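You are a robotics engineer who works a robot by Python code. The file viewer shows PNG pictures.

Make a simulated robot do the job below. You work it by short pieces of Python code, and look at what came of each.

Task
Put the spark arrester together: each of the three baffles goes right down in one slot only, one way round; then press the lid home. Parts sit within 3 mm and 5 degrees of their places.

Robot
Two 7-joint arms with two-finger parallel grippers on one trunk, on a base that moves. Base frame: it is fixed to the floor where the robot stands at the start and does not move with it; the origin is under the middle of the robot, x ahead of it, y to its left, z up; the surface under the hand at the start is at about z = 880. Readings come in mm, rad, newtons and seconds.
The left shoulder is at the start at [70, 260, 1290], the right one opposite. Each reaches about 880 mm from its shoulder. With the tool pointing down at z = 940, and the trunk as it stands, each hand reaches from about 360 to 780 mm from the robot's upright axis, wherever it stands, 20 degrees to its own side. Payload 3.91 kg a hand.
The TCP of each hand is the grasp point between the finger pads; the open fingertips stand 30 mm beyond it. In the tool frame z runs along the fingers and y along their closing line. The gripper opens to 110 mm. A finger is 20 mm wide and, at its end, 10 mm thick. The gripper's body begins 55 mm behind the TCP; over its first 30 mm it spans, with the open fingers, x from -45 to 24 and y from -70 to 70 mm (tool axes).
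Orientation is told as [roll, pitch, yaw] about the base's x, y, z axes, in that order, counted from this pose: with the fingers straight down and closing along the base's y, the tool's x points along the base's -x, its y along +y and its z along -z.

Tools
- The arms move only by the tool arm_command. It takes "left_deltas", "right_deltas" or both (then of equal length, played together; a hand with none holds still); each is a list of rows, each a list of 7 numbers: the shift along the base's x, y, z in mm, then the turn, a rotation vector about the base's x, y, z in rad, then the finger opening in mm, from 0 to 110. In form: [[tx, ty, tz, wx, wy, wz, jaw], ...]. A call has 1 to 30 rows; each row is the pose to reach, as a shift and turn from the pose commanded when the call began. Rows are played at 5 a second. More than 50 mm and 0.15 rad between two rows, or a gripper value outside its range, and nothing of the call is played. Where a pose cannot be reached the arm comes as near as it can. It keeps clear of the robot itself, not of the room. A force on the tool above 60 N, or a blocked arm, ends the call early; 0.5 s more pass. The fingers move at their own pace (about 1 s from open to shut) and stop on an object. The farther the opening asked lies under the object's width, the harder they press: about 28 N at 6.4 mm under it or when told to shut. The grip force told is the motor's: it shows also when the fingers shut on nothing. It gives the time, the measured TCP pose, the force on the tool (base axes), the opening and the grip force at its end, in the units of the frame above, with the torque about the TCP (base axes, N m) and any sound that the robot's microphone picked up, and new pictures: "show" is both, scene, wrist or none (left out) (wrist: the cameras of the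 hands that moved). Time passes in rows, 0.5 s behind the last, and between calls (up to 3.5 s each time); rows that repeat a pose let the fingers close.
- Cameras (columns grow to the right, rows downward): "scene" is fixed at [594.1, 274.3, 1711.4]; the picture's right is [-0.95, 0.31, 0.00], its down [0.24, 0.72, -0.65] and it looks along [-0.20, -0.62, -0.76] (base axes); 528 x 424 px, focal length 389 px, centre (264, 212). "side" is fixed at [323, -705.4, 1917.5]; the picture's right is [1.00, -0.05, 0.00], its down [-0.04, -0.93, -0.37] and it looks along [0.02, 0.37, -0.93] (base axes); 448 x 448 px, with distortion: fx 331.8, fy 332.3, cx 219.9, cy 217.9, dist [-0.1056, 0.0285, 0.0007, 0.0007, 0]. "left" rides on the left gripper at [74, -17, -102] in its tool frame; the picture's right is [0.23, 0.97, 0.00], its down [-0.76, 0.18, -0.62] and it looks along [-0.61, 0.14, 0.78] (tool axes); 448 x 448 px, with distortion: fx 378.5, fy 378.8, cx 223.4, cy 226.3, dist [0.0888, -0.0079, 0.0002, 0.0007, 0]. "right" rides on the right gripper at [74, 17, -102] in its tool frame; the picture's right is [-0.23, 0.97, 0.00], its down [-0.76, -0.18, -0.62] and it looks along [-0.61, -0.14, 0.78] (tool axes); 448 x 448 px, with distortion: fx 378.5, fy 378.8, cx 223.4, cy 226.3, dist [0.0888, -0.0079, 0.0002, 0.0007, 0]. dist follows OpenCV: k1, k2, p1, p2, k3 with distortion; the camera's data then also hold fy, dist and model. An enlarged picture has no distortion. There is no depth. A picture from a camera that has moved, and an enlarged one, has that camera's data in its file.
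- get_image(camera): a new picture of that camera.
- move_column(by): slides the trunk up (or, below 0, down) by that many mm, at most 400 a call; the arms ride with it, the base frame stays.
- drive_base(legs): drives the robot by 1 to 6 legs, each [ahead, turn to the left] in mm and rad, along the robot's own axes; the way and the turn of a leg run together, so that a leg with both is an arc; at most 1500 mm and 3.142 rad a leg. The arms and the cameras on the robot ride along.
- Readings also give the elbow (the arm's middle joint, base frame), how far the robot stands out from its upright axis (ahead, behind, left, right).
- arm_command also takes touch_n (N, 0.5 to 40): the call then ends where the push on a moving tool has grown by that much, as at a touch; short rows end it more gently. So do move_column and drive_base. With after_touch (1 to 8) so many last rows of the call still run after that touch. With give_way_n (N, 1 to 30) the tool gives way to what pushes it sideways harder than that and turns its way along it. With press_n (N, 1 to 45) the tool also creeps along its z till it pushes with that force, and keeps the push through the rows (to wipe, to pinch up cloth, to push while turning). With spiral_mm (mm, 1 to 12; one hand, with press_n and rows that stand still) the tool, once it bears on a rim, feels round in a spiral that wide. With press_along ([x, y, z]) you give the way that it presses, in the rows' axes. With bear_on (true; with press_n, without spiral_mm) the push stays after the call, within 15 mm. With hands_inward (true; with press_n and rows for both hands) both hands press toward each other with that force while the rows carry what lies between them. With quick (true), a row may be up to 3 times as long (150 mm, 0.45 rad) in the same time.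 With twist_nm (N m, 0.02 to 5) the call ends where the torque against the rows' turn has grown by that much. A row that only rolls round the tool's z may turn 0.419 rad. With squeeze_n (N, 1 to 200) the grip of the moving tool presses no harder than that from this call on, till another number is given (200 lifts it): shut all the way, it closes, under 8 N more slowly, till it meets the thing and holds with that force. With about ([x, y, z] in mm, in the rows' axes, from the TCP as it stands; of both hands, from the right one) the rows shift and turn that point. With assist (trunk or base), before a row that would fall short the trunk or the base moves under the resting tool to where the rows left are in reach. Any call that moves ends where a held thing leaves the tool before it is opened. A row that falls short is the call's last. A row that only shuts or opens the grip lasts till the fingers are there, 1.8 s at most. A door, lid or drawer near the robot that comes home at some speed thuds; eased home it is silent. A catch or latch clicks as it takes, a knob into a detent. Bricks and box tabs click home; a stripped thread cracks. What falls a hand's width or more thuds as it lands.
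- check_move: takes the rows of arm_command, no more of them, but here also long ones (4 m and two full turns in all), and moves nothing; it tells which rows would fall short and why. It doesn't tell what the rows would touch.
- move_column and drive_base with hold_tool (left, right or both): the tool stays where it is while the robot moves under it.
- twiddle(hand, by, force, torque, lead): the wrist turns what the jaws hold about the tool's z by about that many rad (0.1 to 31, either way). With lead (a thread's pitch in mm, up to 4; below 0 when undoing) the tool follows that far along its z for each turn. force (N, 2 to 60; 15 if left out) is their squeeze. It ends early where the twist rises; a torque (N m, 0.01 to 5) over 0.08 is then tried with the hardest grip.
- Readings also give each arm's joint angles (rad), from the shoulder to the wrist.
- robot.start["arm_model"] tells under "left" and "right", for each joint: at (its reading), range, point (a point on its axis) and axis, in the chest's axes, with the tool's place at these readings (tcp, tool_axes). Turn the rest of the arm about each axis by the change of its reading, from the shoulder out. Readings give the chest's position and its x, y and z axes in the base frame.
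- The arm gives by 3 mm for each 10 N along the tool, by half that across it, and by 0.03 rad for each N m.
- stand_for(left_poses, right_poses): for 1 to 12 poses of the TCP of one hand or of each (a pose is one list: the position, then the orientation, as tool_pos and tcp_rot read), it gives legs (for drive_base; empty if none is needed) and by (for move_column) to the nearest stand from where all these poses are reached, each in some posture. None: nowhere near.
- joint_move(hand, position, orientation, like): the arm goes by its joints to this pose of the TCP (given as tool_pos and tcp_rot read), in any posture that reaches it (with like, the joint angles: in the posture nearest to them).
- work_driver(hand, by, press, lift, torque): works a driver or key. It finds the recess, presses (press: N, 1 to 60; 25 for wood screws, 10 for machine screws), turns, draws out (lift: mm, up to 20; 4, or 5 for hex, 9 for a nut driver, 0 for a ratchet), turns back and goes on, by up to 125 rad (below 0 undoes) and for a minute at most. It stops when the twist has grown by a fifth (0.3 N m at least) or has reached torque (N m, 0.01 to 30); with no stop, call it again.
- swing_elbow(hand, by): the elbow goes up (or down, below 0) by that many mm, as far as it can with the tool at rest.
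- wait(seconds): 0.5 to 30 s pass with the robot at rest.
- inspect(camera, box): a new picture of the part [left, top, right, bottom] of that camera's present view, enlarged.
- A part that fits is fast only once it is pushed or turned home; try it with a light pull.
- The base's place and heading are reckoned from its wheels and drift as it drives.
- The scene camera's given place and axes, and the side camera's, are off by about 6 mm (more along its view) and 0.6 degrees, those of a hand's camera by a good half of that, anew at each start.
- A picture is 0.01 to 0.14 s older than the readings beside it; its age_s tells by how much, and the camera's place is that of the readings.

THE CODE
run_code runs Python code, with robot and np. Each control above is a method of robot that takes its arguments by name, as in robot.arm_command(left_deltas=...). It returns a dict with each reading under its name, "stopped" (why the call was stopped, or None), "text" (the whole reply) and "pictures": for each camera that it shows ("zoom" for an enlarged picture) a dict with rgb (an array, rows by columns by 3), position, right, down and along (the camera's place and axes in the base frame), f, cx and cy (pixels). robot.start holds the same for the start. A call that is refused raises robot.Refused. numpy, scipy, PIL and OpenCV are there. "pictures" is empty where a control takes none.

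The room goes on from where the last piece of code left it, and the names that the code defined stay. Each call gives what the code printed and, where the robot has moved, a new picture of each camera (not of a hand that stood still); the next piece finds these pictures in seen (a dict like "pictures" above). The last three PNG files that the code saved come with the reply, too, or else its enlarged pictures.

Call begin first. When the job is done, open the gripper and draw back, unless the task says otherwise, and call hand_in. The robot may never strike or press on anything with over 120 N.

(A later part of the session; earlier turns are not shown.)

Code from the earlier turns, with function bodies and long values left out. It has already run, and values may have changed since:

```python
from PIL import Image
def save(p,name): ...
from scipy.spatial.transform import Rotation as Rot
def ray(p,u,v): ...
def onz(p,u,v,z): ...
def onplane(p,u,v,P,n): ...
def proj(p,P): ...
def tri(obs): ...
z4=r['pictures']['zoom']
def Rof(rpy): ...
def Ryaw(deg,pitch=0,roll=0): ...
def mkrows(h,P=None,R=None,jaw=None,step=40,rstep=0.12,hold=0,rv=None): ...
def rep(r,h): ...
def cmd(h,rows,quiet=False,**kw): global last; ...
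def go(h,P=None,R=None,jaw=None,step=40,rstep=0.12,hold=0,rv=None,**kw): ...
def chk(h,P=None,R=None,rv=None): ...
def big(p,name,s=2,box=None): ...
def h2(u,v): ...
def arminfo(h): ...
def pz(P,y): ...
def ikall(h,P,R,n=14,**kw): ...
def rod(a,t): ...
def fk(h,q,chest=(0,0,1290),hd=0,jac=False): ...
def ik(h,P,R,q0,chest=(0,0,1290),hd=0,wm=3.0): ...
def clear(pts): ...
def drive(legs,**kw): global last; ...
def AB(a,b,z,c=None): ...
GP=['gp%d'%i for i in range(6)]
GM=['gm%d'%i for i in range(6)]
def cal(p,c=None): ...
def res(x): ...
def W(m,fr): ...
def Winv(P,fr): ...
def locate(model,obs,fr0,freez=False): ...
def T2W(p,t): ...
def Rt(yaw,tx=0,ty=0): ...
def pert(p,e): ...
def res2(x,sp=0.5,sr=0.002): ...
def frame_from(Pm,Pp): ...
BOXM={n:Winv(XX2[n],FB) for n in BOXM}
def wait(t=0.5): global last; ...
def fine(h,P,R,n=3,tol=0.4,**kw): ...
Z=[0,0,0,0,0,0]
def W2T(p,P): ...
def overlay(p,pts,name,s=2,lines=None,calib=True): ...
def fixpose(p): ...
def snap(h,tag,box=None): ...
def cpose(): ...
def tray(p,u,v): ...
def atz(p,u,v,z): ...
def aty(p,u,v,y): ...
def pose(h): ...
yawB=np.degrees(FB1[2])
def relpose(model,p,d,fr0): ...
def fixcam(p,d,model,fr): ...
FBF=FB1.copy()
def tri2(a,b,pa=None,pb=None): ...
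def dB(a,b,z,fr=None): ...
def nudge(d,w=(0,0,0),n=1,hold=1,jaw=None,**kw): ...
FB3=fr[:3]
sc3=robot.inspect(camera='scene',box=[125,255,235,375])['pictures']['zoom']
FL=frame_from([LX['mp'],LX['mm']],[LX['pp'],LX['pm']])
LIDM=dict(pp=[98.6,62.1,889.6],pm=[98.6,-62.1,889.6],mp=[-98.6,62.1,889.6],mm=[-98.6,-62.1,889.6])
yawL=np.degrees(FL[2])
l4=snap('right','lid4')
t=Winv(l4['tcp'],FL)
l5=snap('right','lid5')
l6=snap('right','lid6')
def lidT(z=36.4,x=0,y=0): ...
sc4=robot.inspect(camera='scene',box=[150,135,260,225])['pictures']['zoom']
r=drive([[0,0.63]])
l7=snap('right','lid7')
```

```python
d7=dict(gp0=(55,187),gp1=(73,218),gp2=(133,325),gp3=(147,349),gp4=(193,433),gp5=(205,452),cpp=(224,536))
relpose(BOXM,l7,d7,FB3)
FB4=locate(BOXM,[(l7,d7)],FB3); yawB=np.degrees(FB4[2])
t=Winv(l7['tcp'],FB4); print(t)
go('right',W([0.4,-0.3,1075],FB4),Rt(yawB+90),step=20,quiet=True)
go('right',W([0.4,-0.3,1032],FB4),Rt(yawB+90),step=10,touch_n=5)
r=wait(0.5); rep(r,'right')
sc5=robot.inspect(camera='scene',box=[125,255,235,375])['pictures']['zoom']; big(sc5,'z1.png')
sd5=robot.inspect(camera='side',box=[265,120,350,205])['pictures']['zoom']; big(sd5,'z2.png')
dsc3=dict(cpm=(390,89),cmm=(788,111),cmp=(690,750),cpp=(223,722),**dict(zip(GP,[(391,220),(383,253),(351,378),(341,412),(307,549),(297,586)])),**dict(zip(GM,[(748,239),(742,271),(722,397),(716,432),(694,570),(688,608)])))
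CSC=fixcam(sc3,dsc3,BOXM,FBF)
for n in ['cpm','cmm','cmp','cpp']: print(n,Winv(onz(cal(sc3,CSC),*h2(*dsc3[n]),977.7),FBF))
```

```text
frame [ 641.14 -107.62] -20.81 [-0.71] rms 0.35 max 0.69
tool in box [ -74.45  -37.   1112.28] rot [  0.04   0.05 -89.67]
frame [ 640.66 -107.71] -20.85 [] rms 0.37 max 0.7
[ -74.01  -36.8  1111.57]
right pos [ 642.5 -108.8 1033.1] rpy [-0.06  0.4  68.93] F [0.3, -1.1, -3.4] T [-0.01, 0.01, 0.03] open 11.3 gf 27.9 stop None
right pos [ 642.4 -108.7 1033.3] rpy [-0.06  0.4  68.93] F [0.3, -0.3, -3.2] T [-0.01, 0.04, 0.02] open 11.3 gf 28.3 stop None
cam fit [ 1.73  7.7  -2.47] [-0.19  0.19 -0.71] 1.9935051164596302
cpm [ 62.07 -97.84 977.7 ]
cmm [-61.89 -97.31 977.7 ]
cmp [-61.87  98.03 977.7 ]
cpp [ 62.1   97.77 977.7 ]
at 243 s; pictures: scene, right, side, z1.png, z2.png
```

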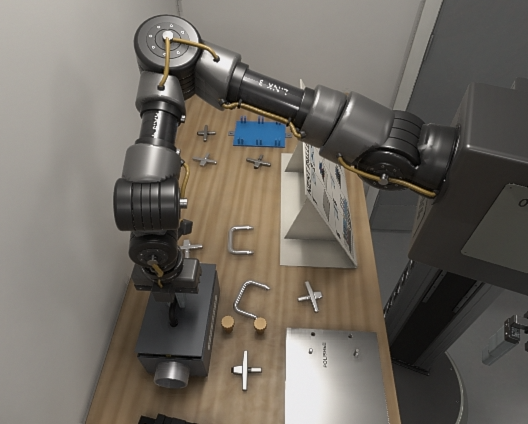

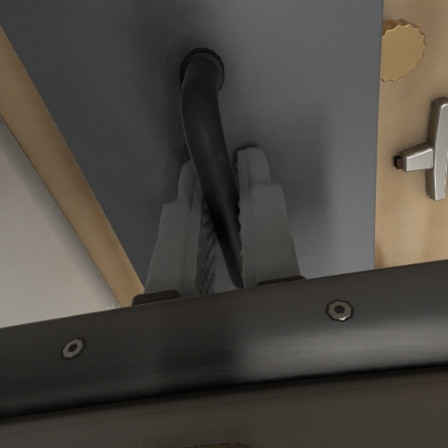

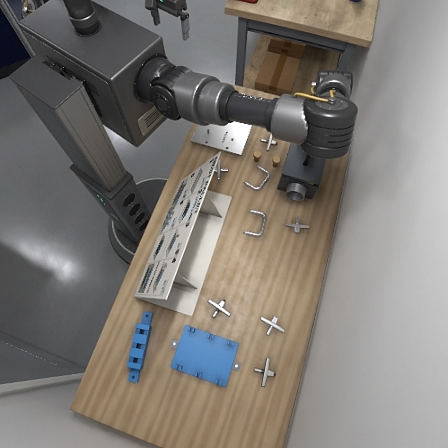

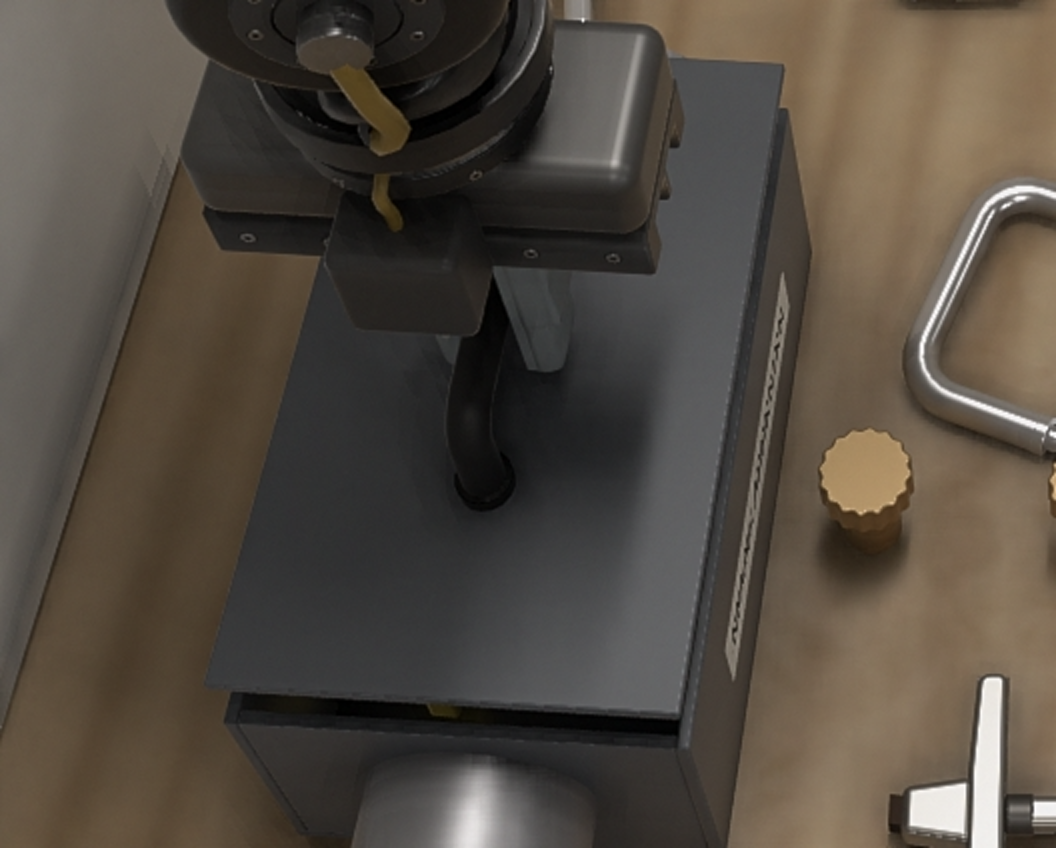

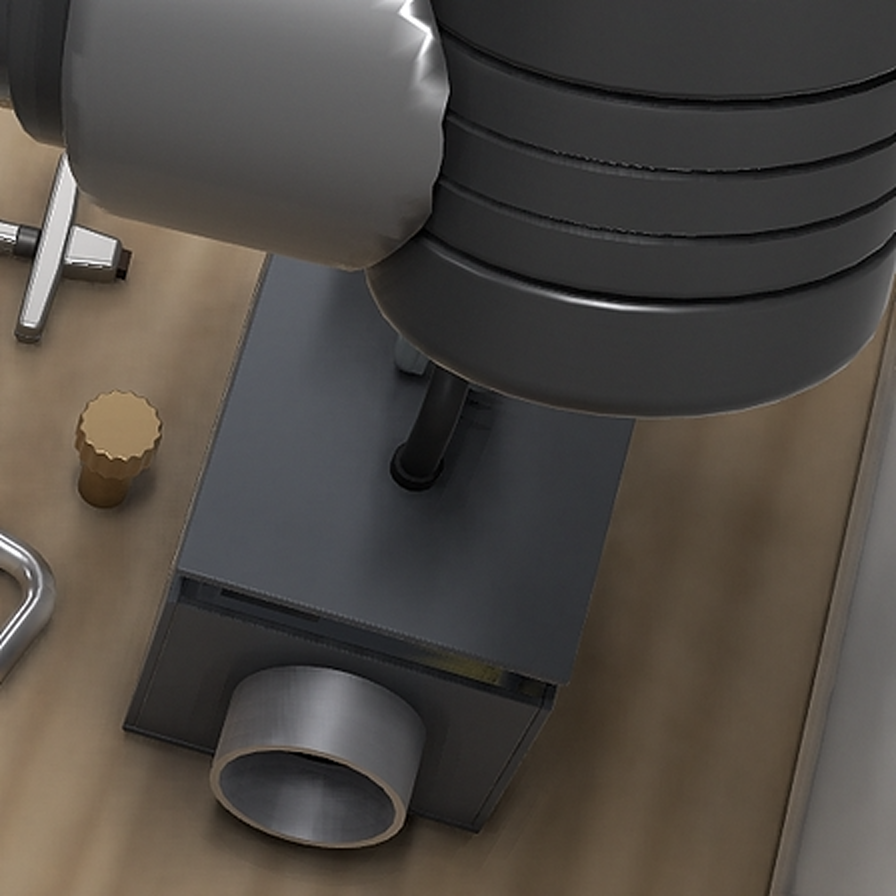

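```python
d4s=dict(cpm=(295,360),cmm=(113,309),cmp=(183,81),cpp=(352,126),**dict(zip(GP,[(291,311),(295,299),(307,249),(311,237),(323,188),(327,176)])),**dict(zip(GM,[(135,267),(139,254),(154,207),(157,194),(171,147),(175,135)])))
d4s={k:(2*u+.5,2*v+.5) for k,(u,v) in d4s.items()}
CSD=fixcam(z4,d4s,BOXM,FBF)
for n in ['cpm','cmm']: print(n,Winv(onz(cal(z4,CSD),*h2(*d4s[n]),977.7),FBF))
print('tri',tri2((784,65),(176,568),sc5,sd5))
for z in (996,997.5):
    print(z,[Winv(onz(cal(sc5,CSC),*h2(*uv),z),FBF)[:2] for uv in [(784,65),(683,713),(206,682)]],[Winv(onz(cal(sd5,CSD),*h2(*uv),z),FBF)[:2] for uv in [(176,568),(569,680)]])
big(sc5,'z1.png',6,[80,310,370,390]); big(sd5,'z2.png',5,[70,265,300,365])
```

```text
cam fit [ 8.62 -8.93  2.74] [ 0.37 -0.29 -0.44] 1.6955235975746632
cpm [ 62.54 -97.4  977.7 ]
cmm [-61.24 -98.08 977.7 ]
tri (array([ -62.41,  -99.4 , 1000.58]), [0.12, 0.12])
996 [array([ -61.52, -102.29]), array([-61.6 ,  94.99]), array([63.12, 94.06])] [array([-62.43, -96.62]), array([ 62.27, -96.76])]
997.5 [array([ -61.78, -101.34]), array([-61.85,  95.52]), array([62.61, 94.59])] [array([-62.46, -97.54]), array([ 62.03, -97.68])]
at 243 s; pictures: z1.png, z2.png
```

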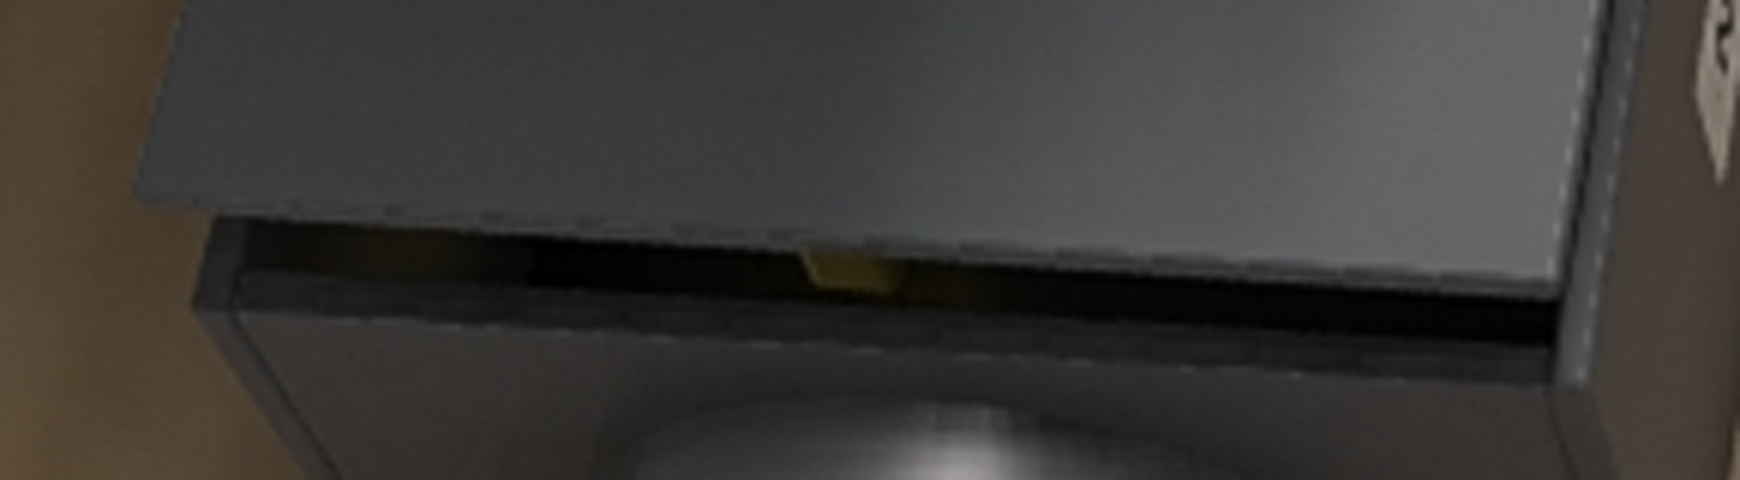

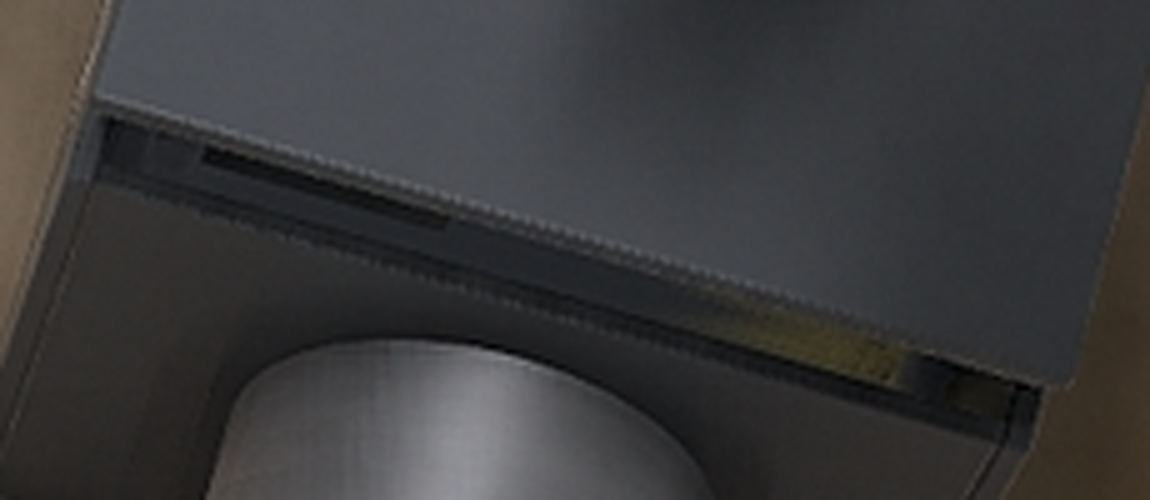

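```python
P,Rc=pose('right'); Rtar=Ryaw(yawB+90+0.0,pitch=-0.25,roll=0.12)
w=Rot.from_matrix(Rtar@Rc.T).as_rotvec(); print(Winv(P,FB4),np.degrees(w))
# turn about the lid's middle, 36 mm under the TCP
d=dB(0,1.5,0,FB4)-np.cross(w,[0,0,-36.3])
nudge(d,w=w)
r=nudge([0,0,-7],n=7,hold=0,touch_n=3)
r=wait(0.5); rep(r,'right')
sc6=robot.inspect(camera='scene',box=[125,255,235,375])['pictures']['zoom']; big(sc6,'z1.png')
sd6=robot.inspect(camera='side',box=[265,120,350,205])['pictures']['zoom']; big(sd6,'z2.png')
```

```text
[   1.33   -1.   1033.38] [ 0.62 -0.17  0.11]
right pos [ 643.2 -107.6 1033.7] rpy [ 0.06 -0.29 69.04] F [-0.1, 0.4, -2.8] T [-0.01, -0.04, 0.02] open 11.3 gf 28.1 stop None
right pos [ 643.1 -108.  1024.7] rpy [ 0.06 -0.17 69.04] F [0.1, 1.0, -3.6] T [0.02, -0.01, -0.02] open 11.3 gf 27.7 stop None
right pos [ 643.1 -107.9 1024.8] rpy [ 0.06 -0.17 69.04] F [-0.1, 0.4, -3.6] T [0.02, 0.04, 0.0] open 11.3 gf 28.1 stop None
at 246 s; pictures: scene, right, side, z1.png, z2.png
```

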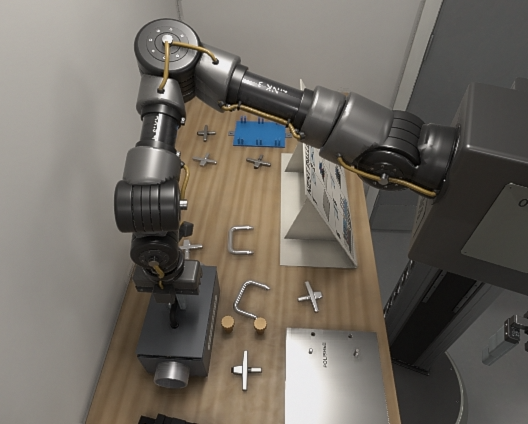

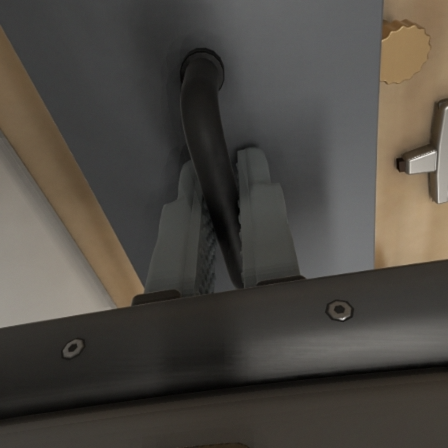

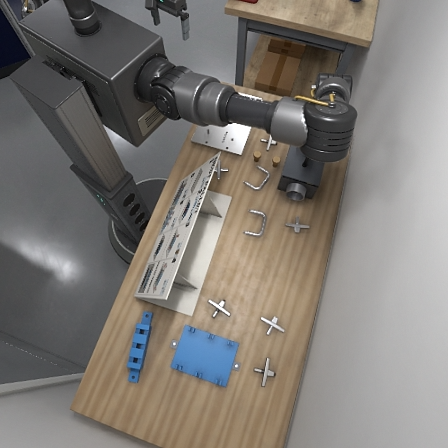

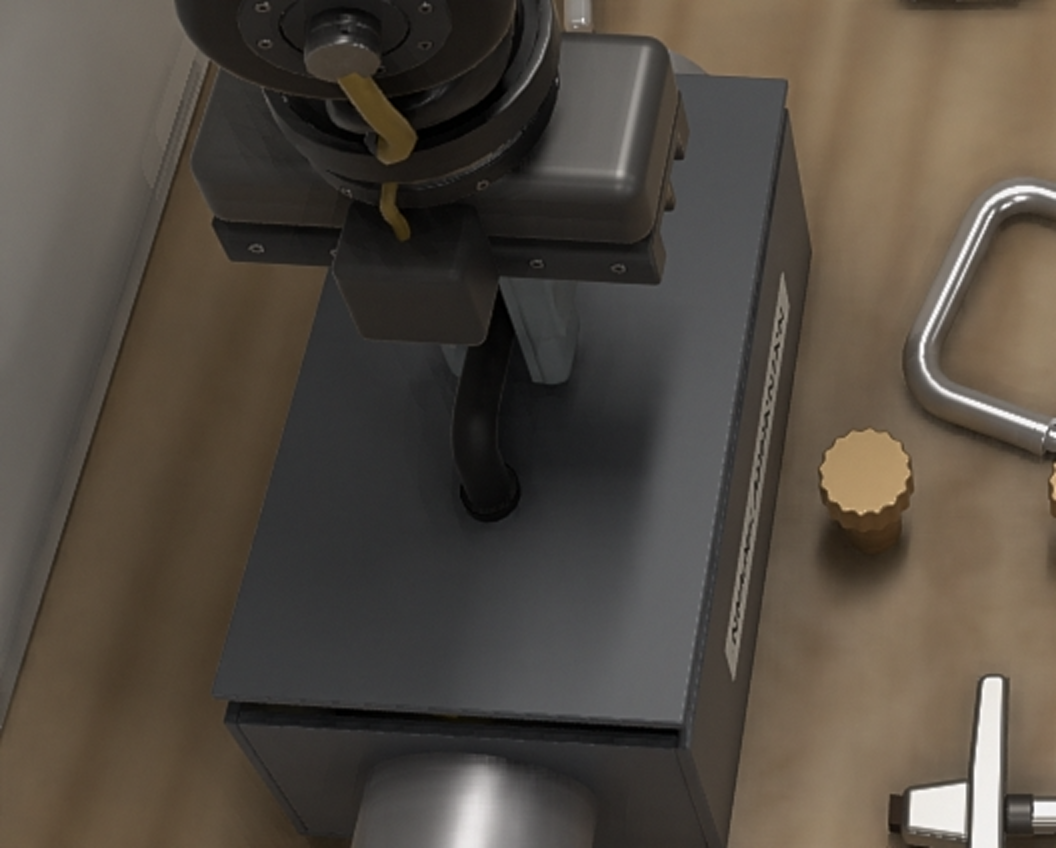

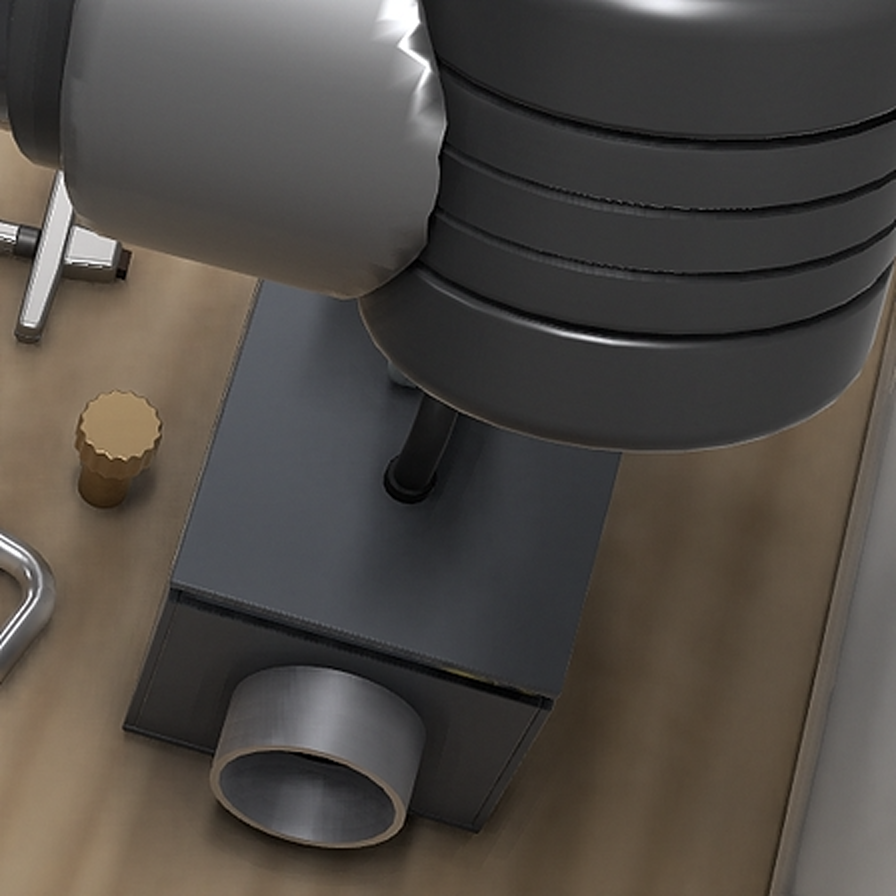

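```python
X,e=tri2((787,80),(170,582),sc6,sd6); print('tri',X,e)
for z in (X[2],X[2]-1.5):
    print(round(z,1),[Winv(onz(cal(sc6,CSC),*h2(*uv),z),FBF)[:2] for uv in [(787,80),(686,721),(214,693)]],[Winv(onz(cal(sd6,CSD),*h2(*uv),z),FBF)[:2] for uv in [(170,582),(559,694)]])
P,Rc=pose('right'); print(Winv(P,FB4))
```

```text
tri [-62.68 -99.56 991.94] [0.21, 0.21]
991.9 [array([-62.47, -99.55]), array([-62.01,  95.56]), array([61.67, 95.34])] [array([-62.88, -99.6 ]), array([  60.98, -100.05])]
990.4 [array([ -62.22, -100.49]), array([-61.76,  95.04]), array([62.18, 94.81])] [array([-62.85, -98.69]), array([ 61.21, -99.14])]
[   1.12   -0.43 1025.92]
at 246 s; pictures: none, as the robot has not moved
```

```python
nudge(dB(0.4,1.8,-1,FB4),w=[0,0,np.radians(0.15)])
r=nudge([0,0,-14],n=20,hold=0,touch_n=5)
r=wait(0.5); rep(r,'right')
sc7=robot.inspect(camera='scene',box=[125,255,235,375])['pictures']['zoom']; big(sc7,'z1.png')
sd7=robot.inspect(camera='side',box=[265,120,350,205])['pictures']['zoom']; big(sd7,'z2.png')
```

```text
right pos [ 644.  -106.8 1025.5] rpy [ 0.06 -0.17 69.04] F [-0.6, -0.3, -3.4] T [0.0, 0.0, -0.01] open 11.3 gf 28.0 stop None
right pos [ 643.2 -106.2 1015.2] rpy [ 0.06 -0.17 69.1 ] F [-0.1, 1.2, -2.4] T [-0.09, 0.05, 0.02] open 11.3 gf 28.4 stop stopped in row 18 (right hand): the force on the tool changed by as much as was asked; the commanded pose now lies on the row's line, as far along as the tool got
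right pos [ 643.1 -106.1 1015.2] rpy [-0.06 -0.17 69.04] F [1.2, -0.3, -1.1] T [-0.17, 0.05, 0.08] open 11.3 gf 28.1 stop None
at 251 s; pictures: scene, right, side, z1.png, z2.png
```

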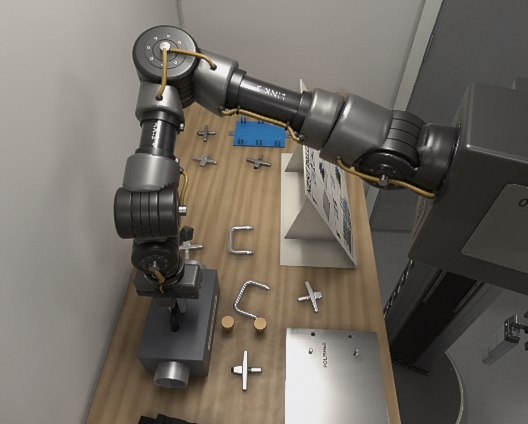

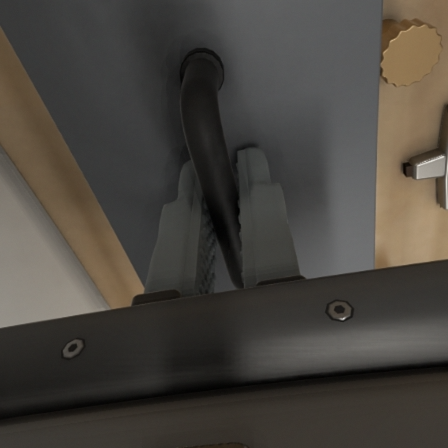

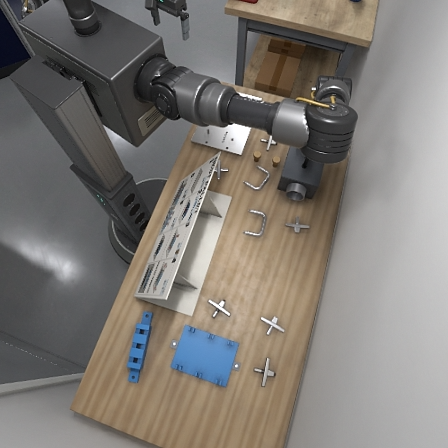

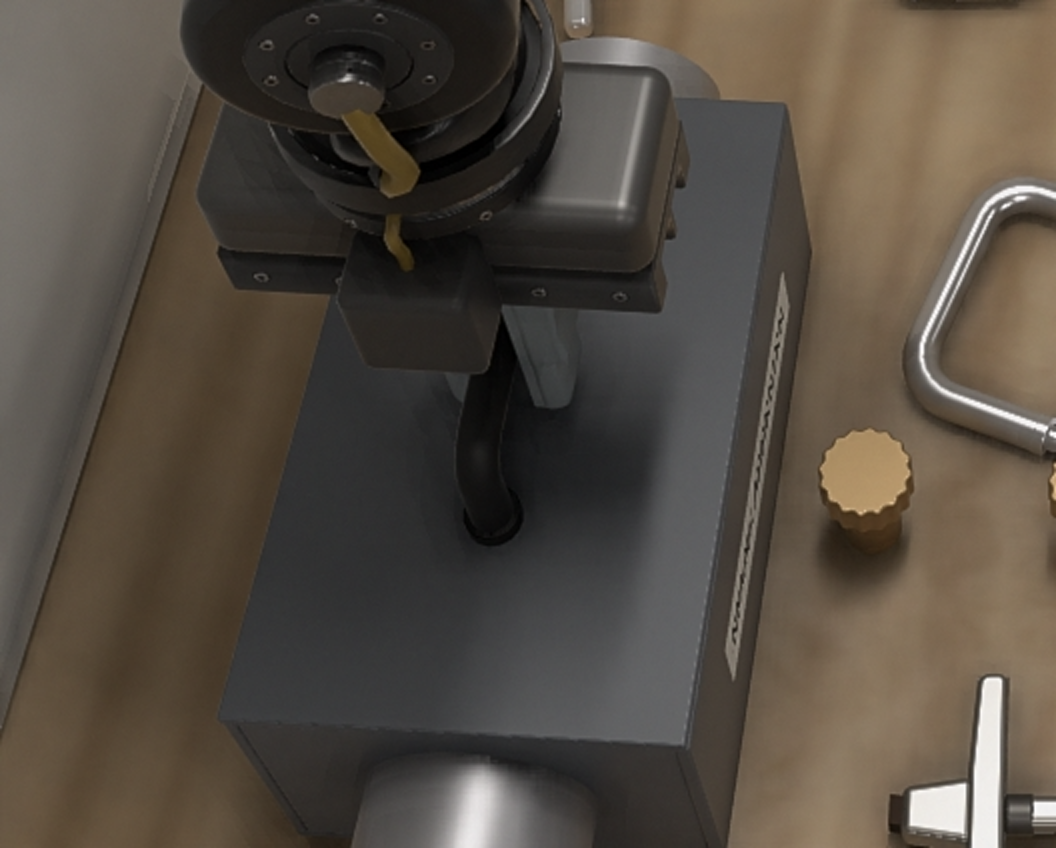

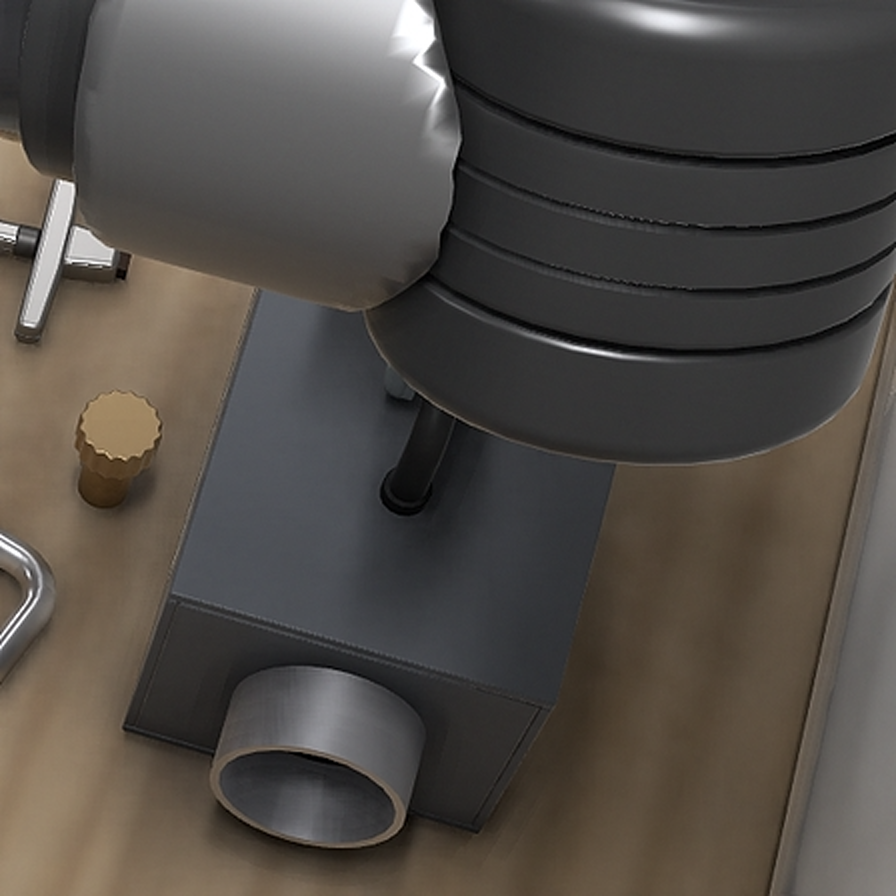

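```python
print('tri before',tri2((785,103),(170,593),sc7,sd7))
r=cmd('right',[Z+[0]]*20,press_n=30)
print(r['text'])
r=wait(0.5); rep(r,'right')
sc8=robot.inspect(camera='scene',box=[125,255,235,375])['pictures']['zoom']; big(sc8,'z1.png')
sd8=robot.inspect(camera='side',box=[265,120,350,205])['pictures']['zoom']; big(sd8,'z2.png')
```

```text
tri before (array([-61.51, -97.44, 982.08]), [0.19, 0.19])
right pos [ 642.7 -105.7 1008.6] rpy [-0.11 -0.29 69.04] F [0.9, -5.4, 25.0] T [-0.01, 0.15, 0.06] open 11.3 gf 28.1 stop None
['heard: snap']
t: 255.2
left_tool_pos: [208.3, 236.5, 1231.5]
left_tcp_rot: [-0.004, -0.002, 0.886]
left_force: [-0.1, 0.7, -0.6]
left_mean force: [-0.04, 0.09, -0.12]
left_ft_torque: [-0.02, 0.02, 0.0]
left_opening: 110.2
left_gripper_force: 0.0
left_joint angles: [2.271, 0.003, -1.529, 2.11, -1.194, 0.607, -2.47]
left_elbow: [48.0, 424.7, 1533.0]
right_tool_pos: [642.7, -105.7, 1008.6]
right_tcp_rot: [-0.002, -0.005, 1.205]
right_force: [0.9, -5.4, 25.0]
right_mean force: [0.53, -5.53, 22.26]
right_ft_torque: [-0.01, 0.15, 0.06]
right_opening: 11.3
right_gripper_force: 28.1
right_joint angles: [-0.239, 1.829, -0.143, 2.03, -1.108, 0.056, 1.737]
right_elbow: [563.8, -305.3, 1373.1]
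right joints allow a turn about the tool's z of: [1.222, -4.887]
trunk travel left (down, up): [-802.0, 138.0]
robot x, y, heading: [-0.8, -2.5, 0.884]
stands out: [438.0, 284.0, 323.0, 700.0]
chest position: [-0.9, -0.4, 1293.0]
chest axes: [[0.6325, 0.7745, 0.0021], [-0.7745, 0.6326, -0.0018], [-0.0027, -0.0005, 1.0]]
heard: snap
right pos [ 642.7 -105.7 1008.6] rpy [-0.11 -0.29 69.04] F [0.3, -5.6, 25.7] T [0.02, 0.17, 0.02] open 11.3 gf 28.1 stop None
at 256 s; pictures: scene, right, left, side, z1.png, z2.png
```

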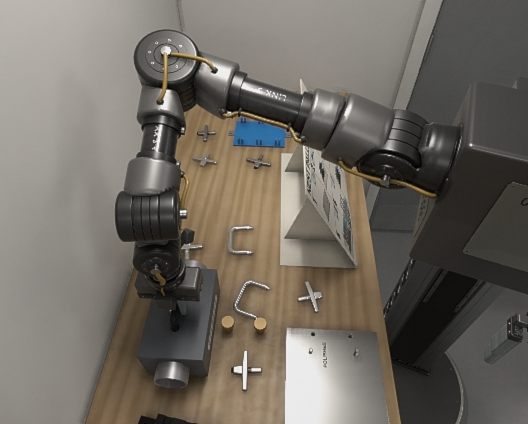

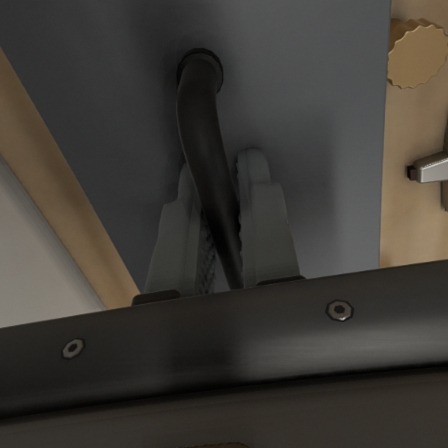

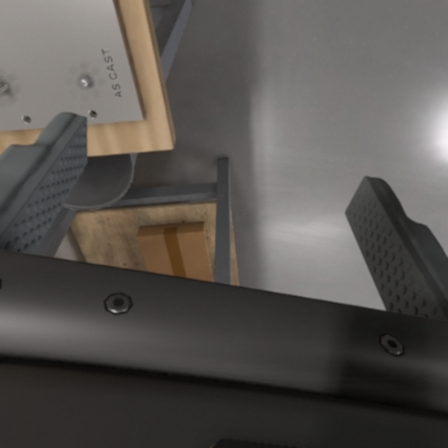

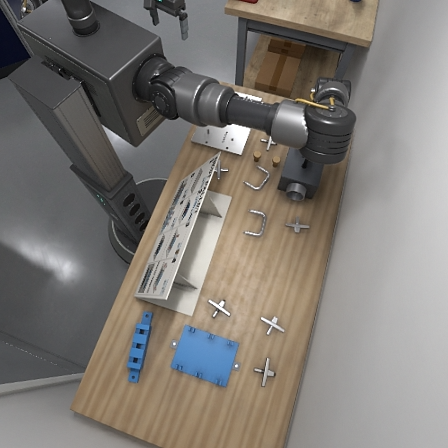

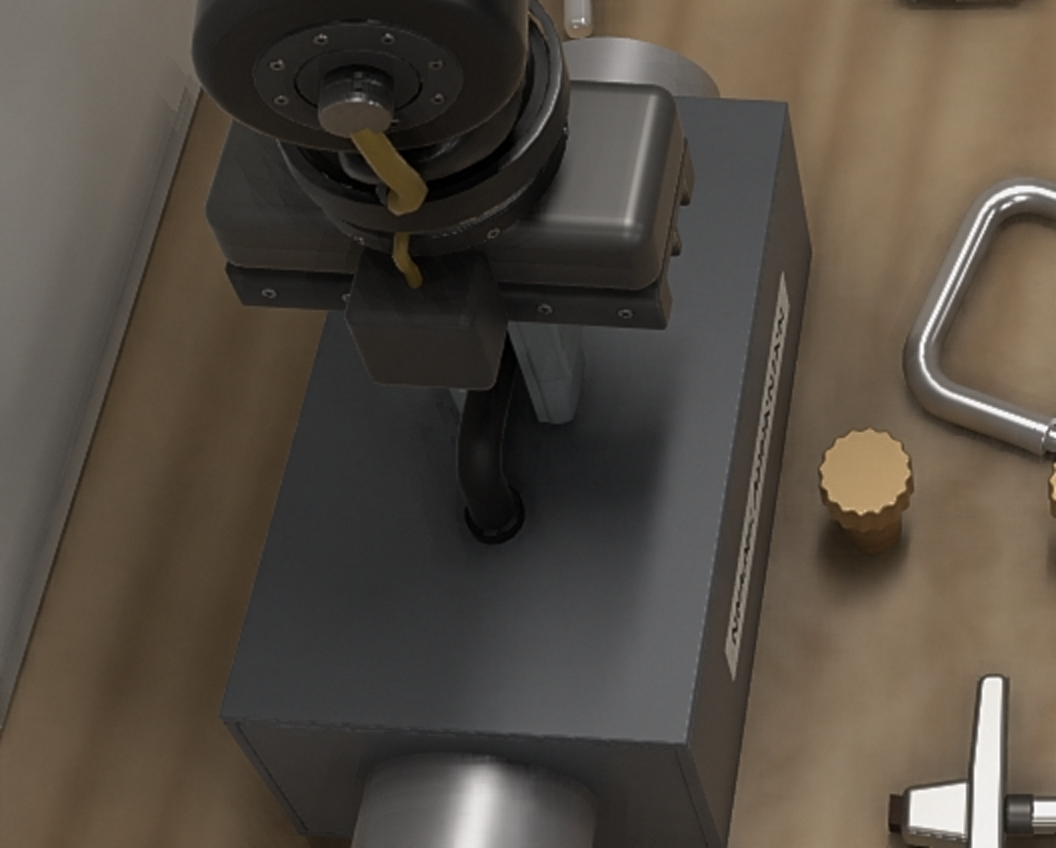

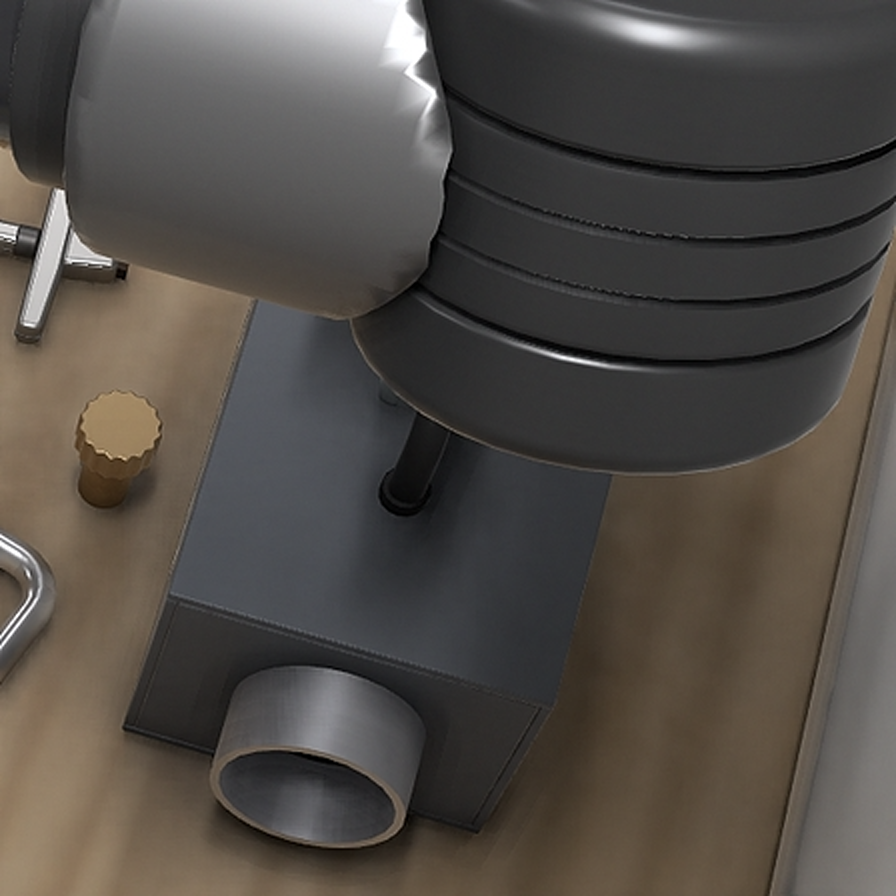

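```python
for i in range(12):
    r=nudge([0,0,1.5],hold=2,quiet=True)
    fz=r['right_force'][2]; print(r['right_tool_pos'],r['right_force'],r.get('right_mean force'))
    if fz<-6.5: break
sc9=robot.inspect(camera='scene',box=[125,255,235,375])['pictures']['zoom']; big(sc9,'z1.png')
```

```text
[642.7, -105.7, 1008.5] [1.5, -2.6, 22.2] [0.57, -3.38, 22.79]
[642.7, -105.7, 1008.5] [1.5, -5.2, 21.5] [0.59, -4.65, 20.49]
[642.7, -105.7, 1008.5] [0.4, -3.0, 15.3] [0.1, -2.32, 15.41]
[642.7, -105.7, 1008.5] [-1.1, -4.0, 14.0] [-0.12, -3.13, 13.74]
[642.7, -105.7, 1008.5] [-0.8, -4.1, 9.4] [-0.91, -2.53, 9.04]
[642.7, -105.7, 1008.5] [-0.7, -2.7, 5.3] [-1.36, -2.29, 6.78]
[642.7, -105.7, 1008.5] [-1.1, -1.3, 5.1] [-1.6, -1.93, 4.59]
[642.7, -105.7, 1008.5] [-0.6, -0.7, 0.3] [-1.8, -0.52, -0.27]
[642.7, -105.7, 1008.5] [-2.4, -0.8, -5.5] [-2.23, 0.38, -4.83]
[642.7, -105.7, 1008.5] [-2.7, 0.7, -7.8] [-2.79, 1.01, -7.84]
at 263 s; pictures: scene, left, side, z1.png
```

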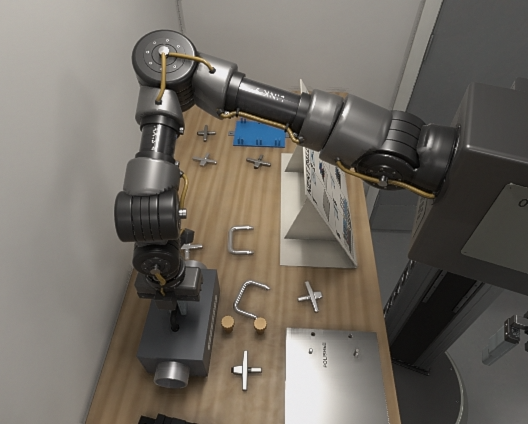

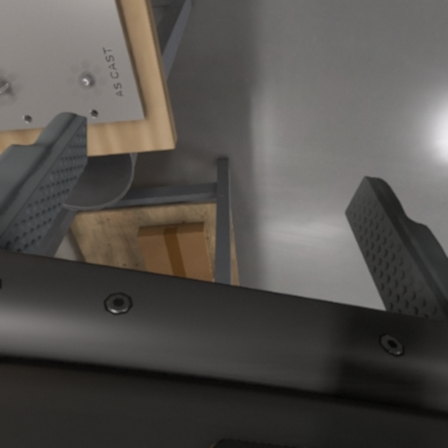

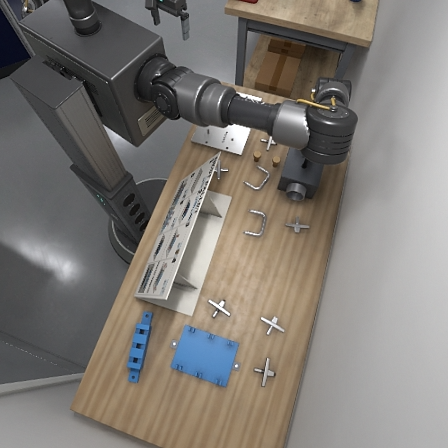

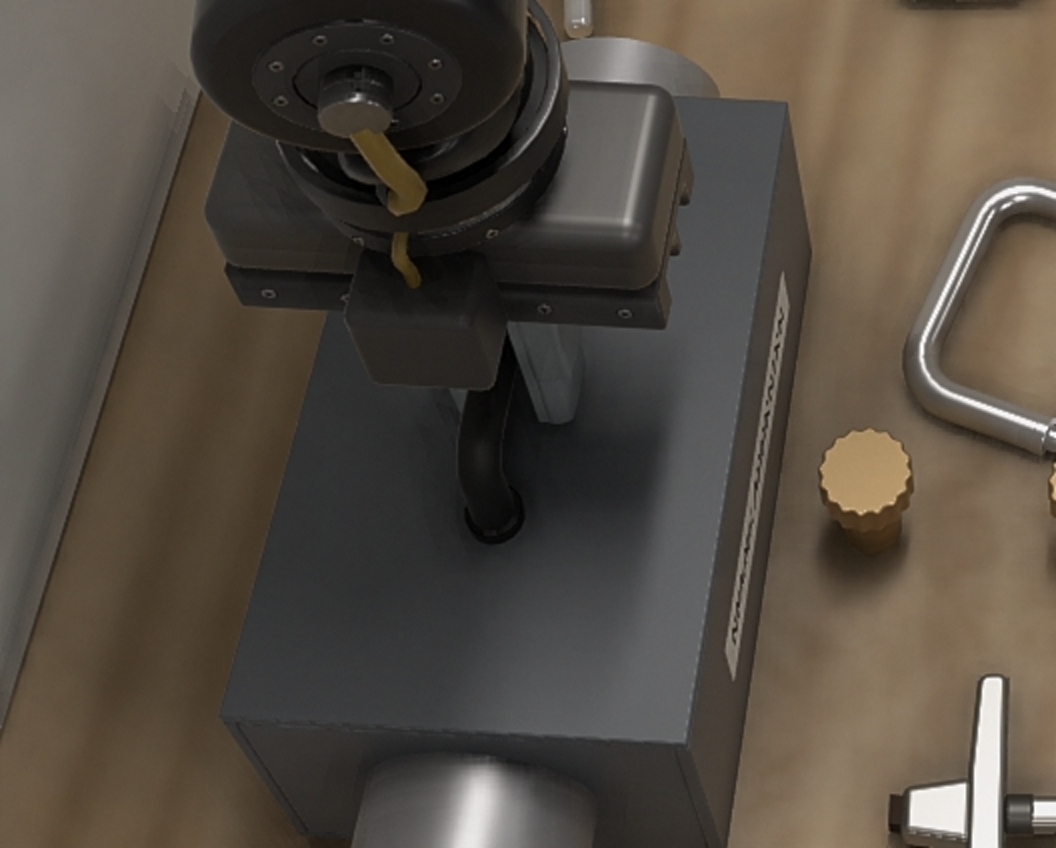

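```python
nudge([0,0,-3],hold=1)
cmd('right',[Z+[45]]*4)
r=nudge([0,0,70],n=7,hold=0,touch_n=8)
go('right',W([-10,-70,1170],FB4),Rt(yawB+90),jaw=110,hold=2)
f1=snap('right','final'); big(f1,'z1.png')
go('right',[560,-290,1210],Rt(60),hold=1)
sc10=robot.inspect(camera='scene',box=[125,255,235,375])['pictures']['zoom']; big(sc10,'z2.png')
a=np.asarray(robot.start['pictures']['scene']['rgb']).astype(np.uint8); b=np.asarray(robot.get_image(camera='scene')['pictures']['scene']['rgb']).astype(np.uint8)
Image.fromarray(np.hstack([a,b])).save('z3.png')
```

```text
right pos [ 642.7 -105.7 1008.5] rpy [ 0.   -0.46 68.98] F [-1.6, 0.4, -2.9] T [0.07, 0.01, 0.09] open 11.3 gf 28.1 stop None
right pos [ 644.  -105.1 1008.5] rpy [ 0.   -0.46 68.98] F [1.6, 0.2, 2.9] T [0.02, 0.06, -0.01] open 45.3 gf 0.0 stop None
right pos [ 642.6 -105.6 1077.5] rpy [ 0.   -0.46 68.98] F [-0.7, -0.2, -0.1] T [-0.03, 0.01, -0.03] open 45.5 gf 0.0 stop None
right pos [ 610.4 -174.6 1172.8] rpy [-0.11 -0.06 69.1 ] F [0.2, -0.6, -1.0] T [0.0, -0.02, 0.01] open 109.5 gf 0.0 stop None
right pos [ 560.5 -288.6 1206.3] rpy [-0.17  0.   60.33] F [-0.2, -0.1, 0.0] T [-0.01, -0.02, -0.01] open 109.5 gf 0.2 stop None
at 272 s; pictures: scene, right, side, z1.png, z2.png, z3.png
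```

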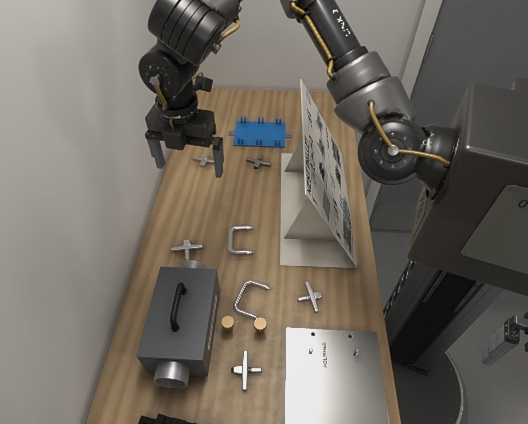

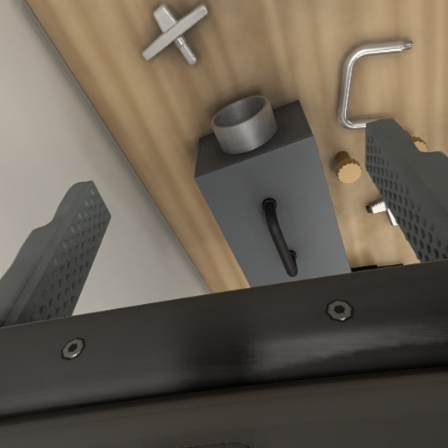

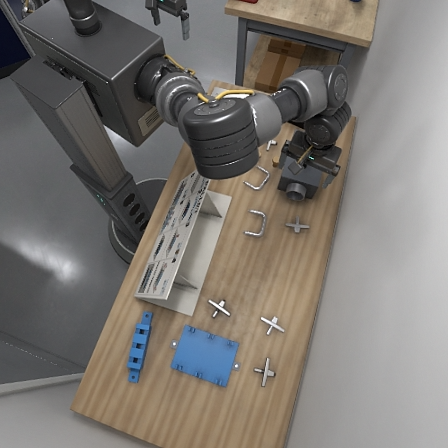

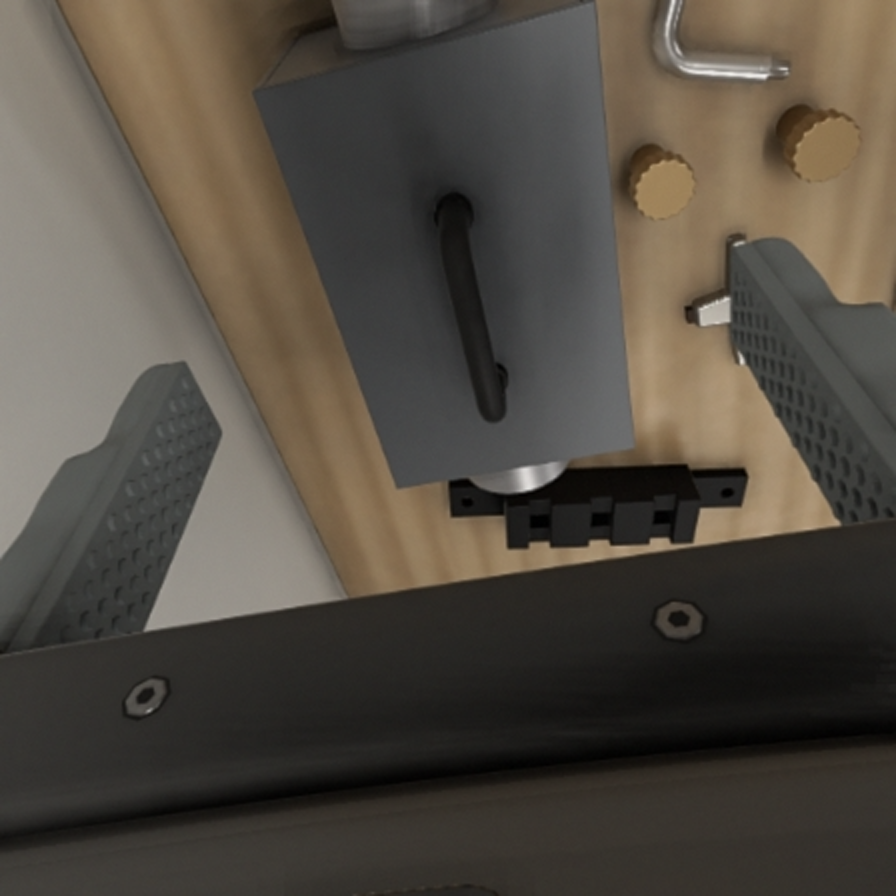

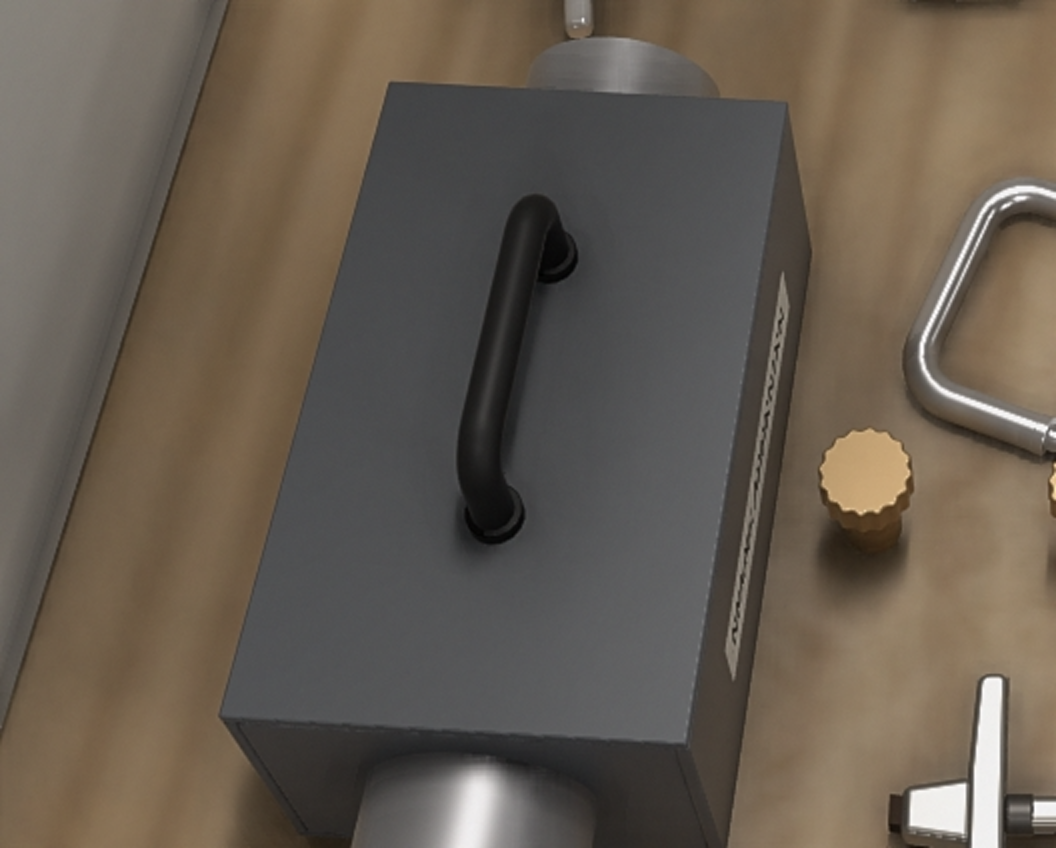

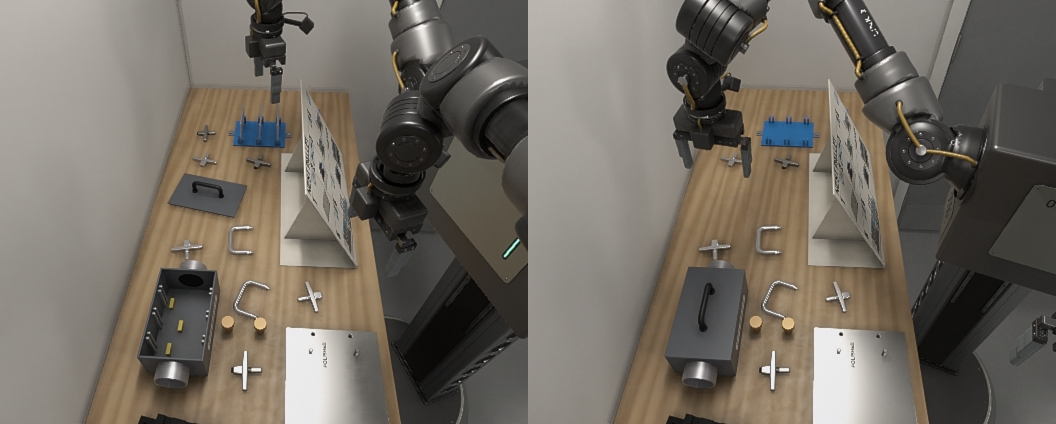

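Request:
hand_in()

```text
Handed in.
```

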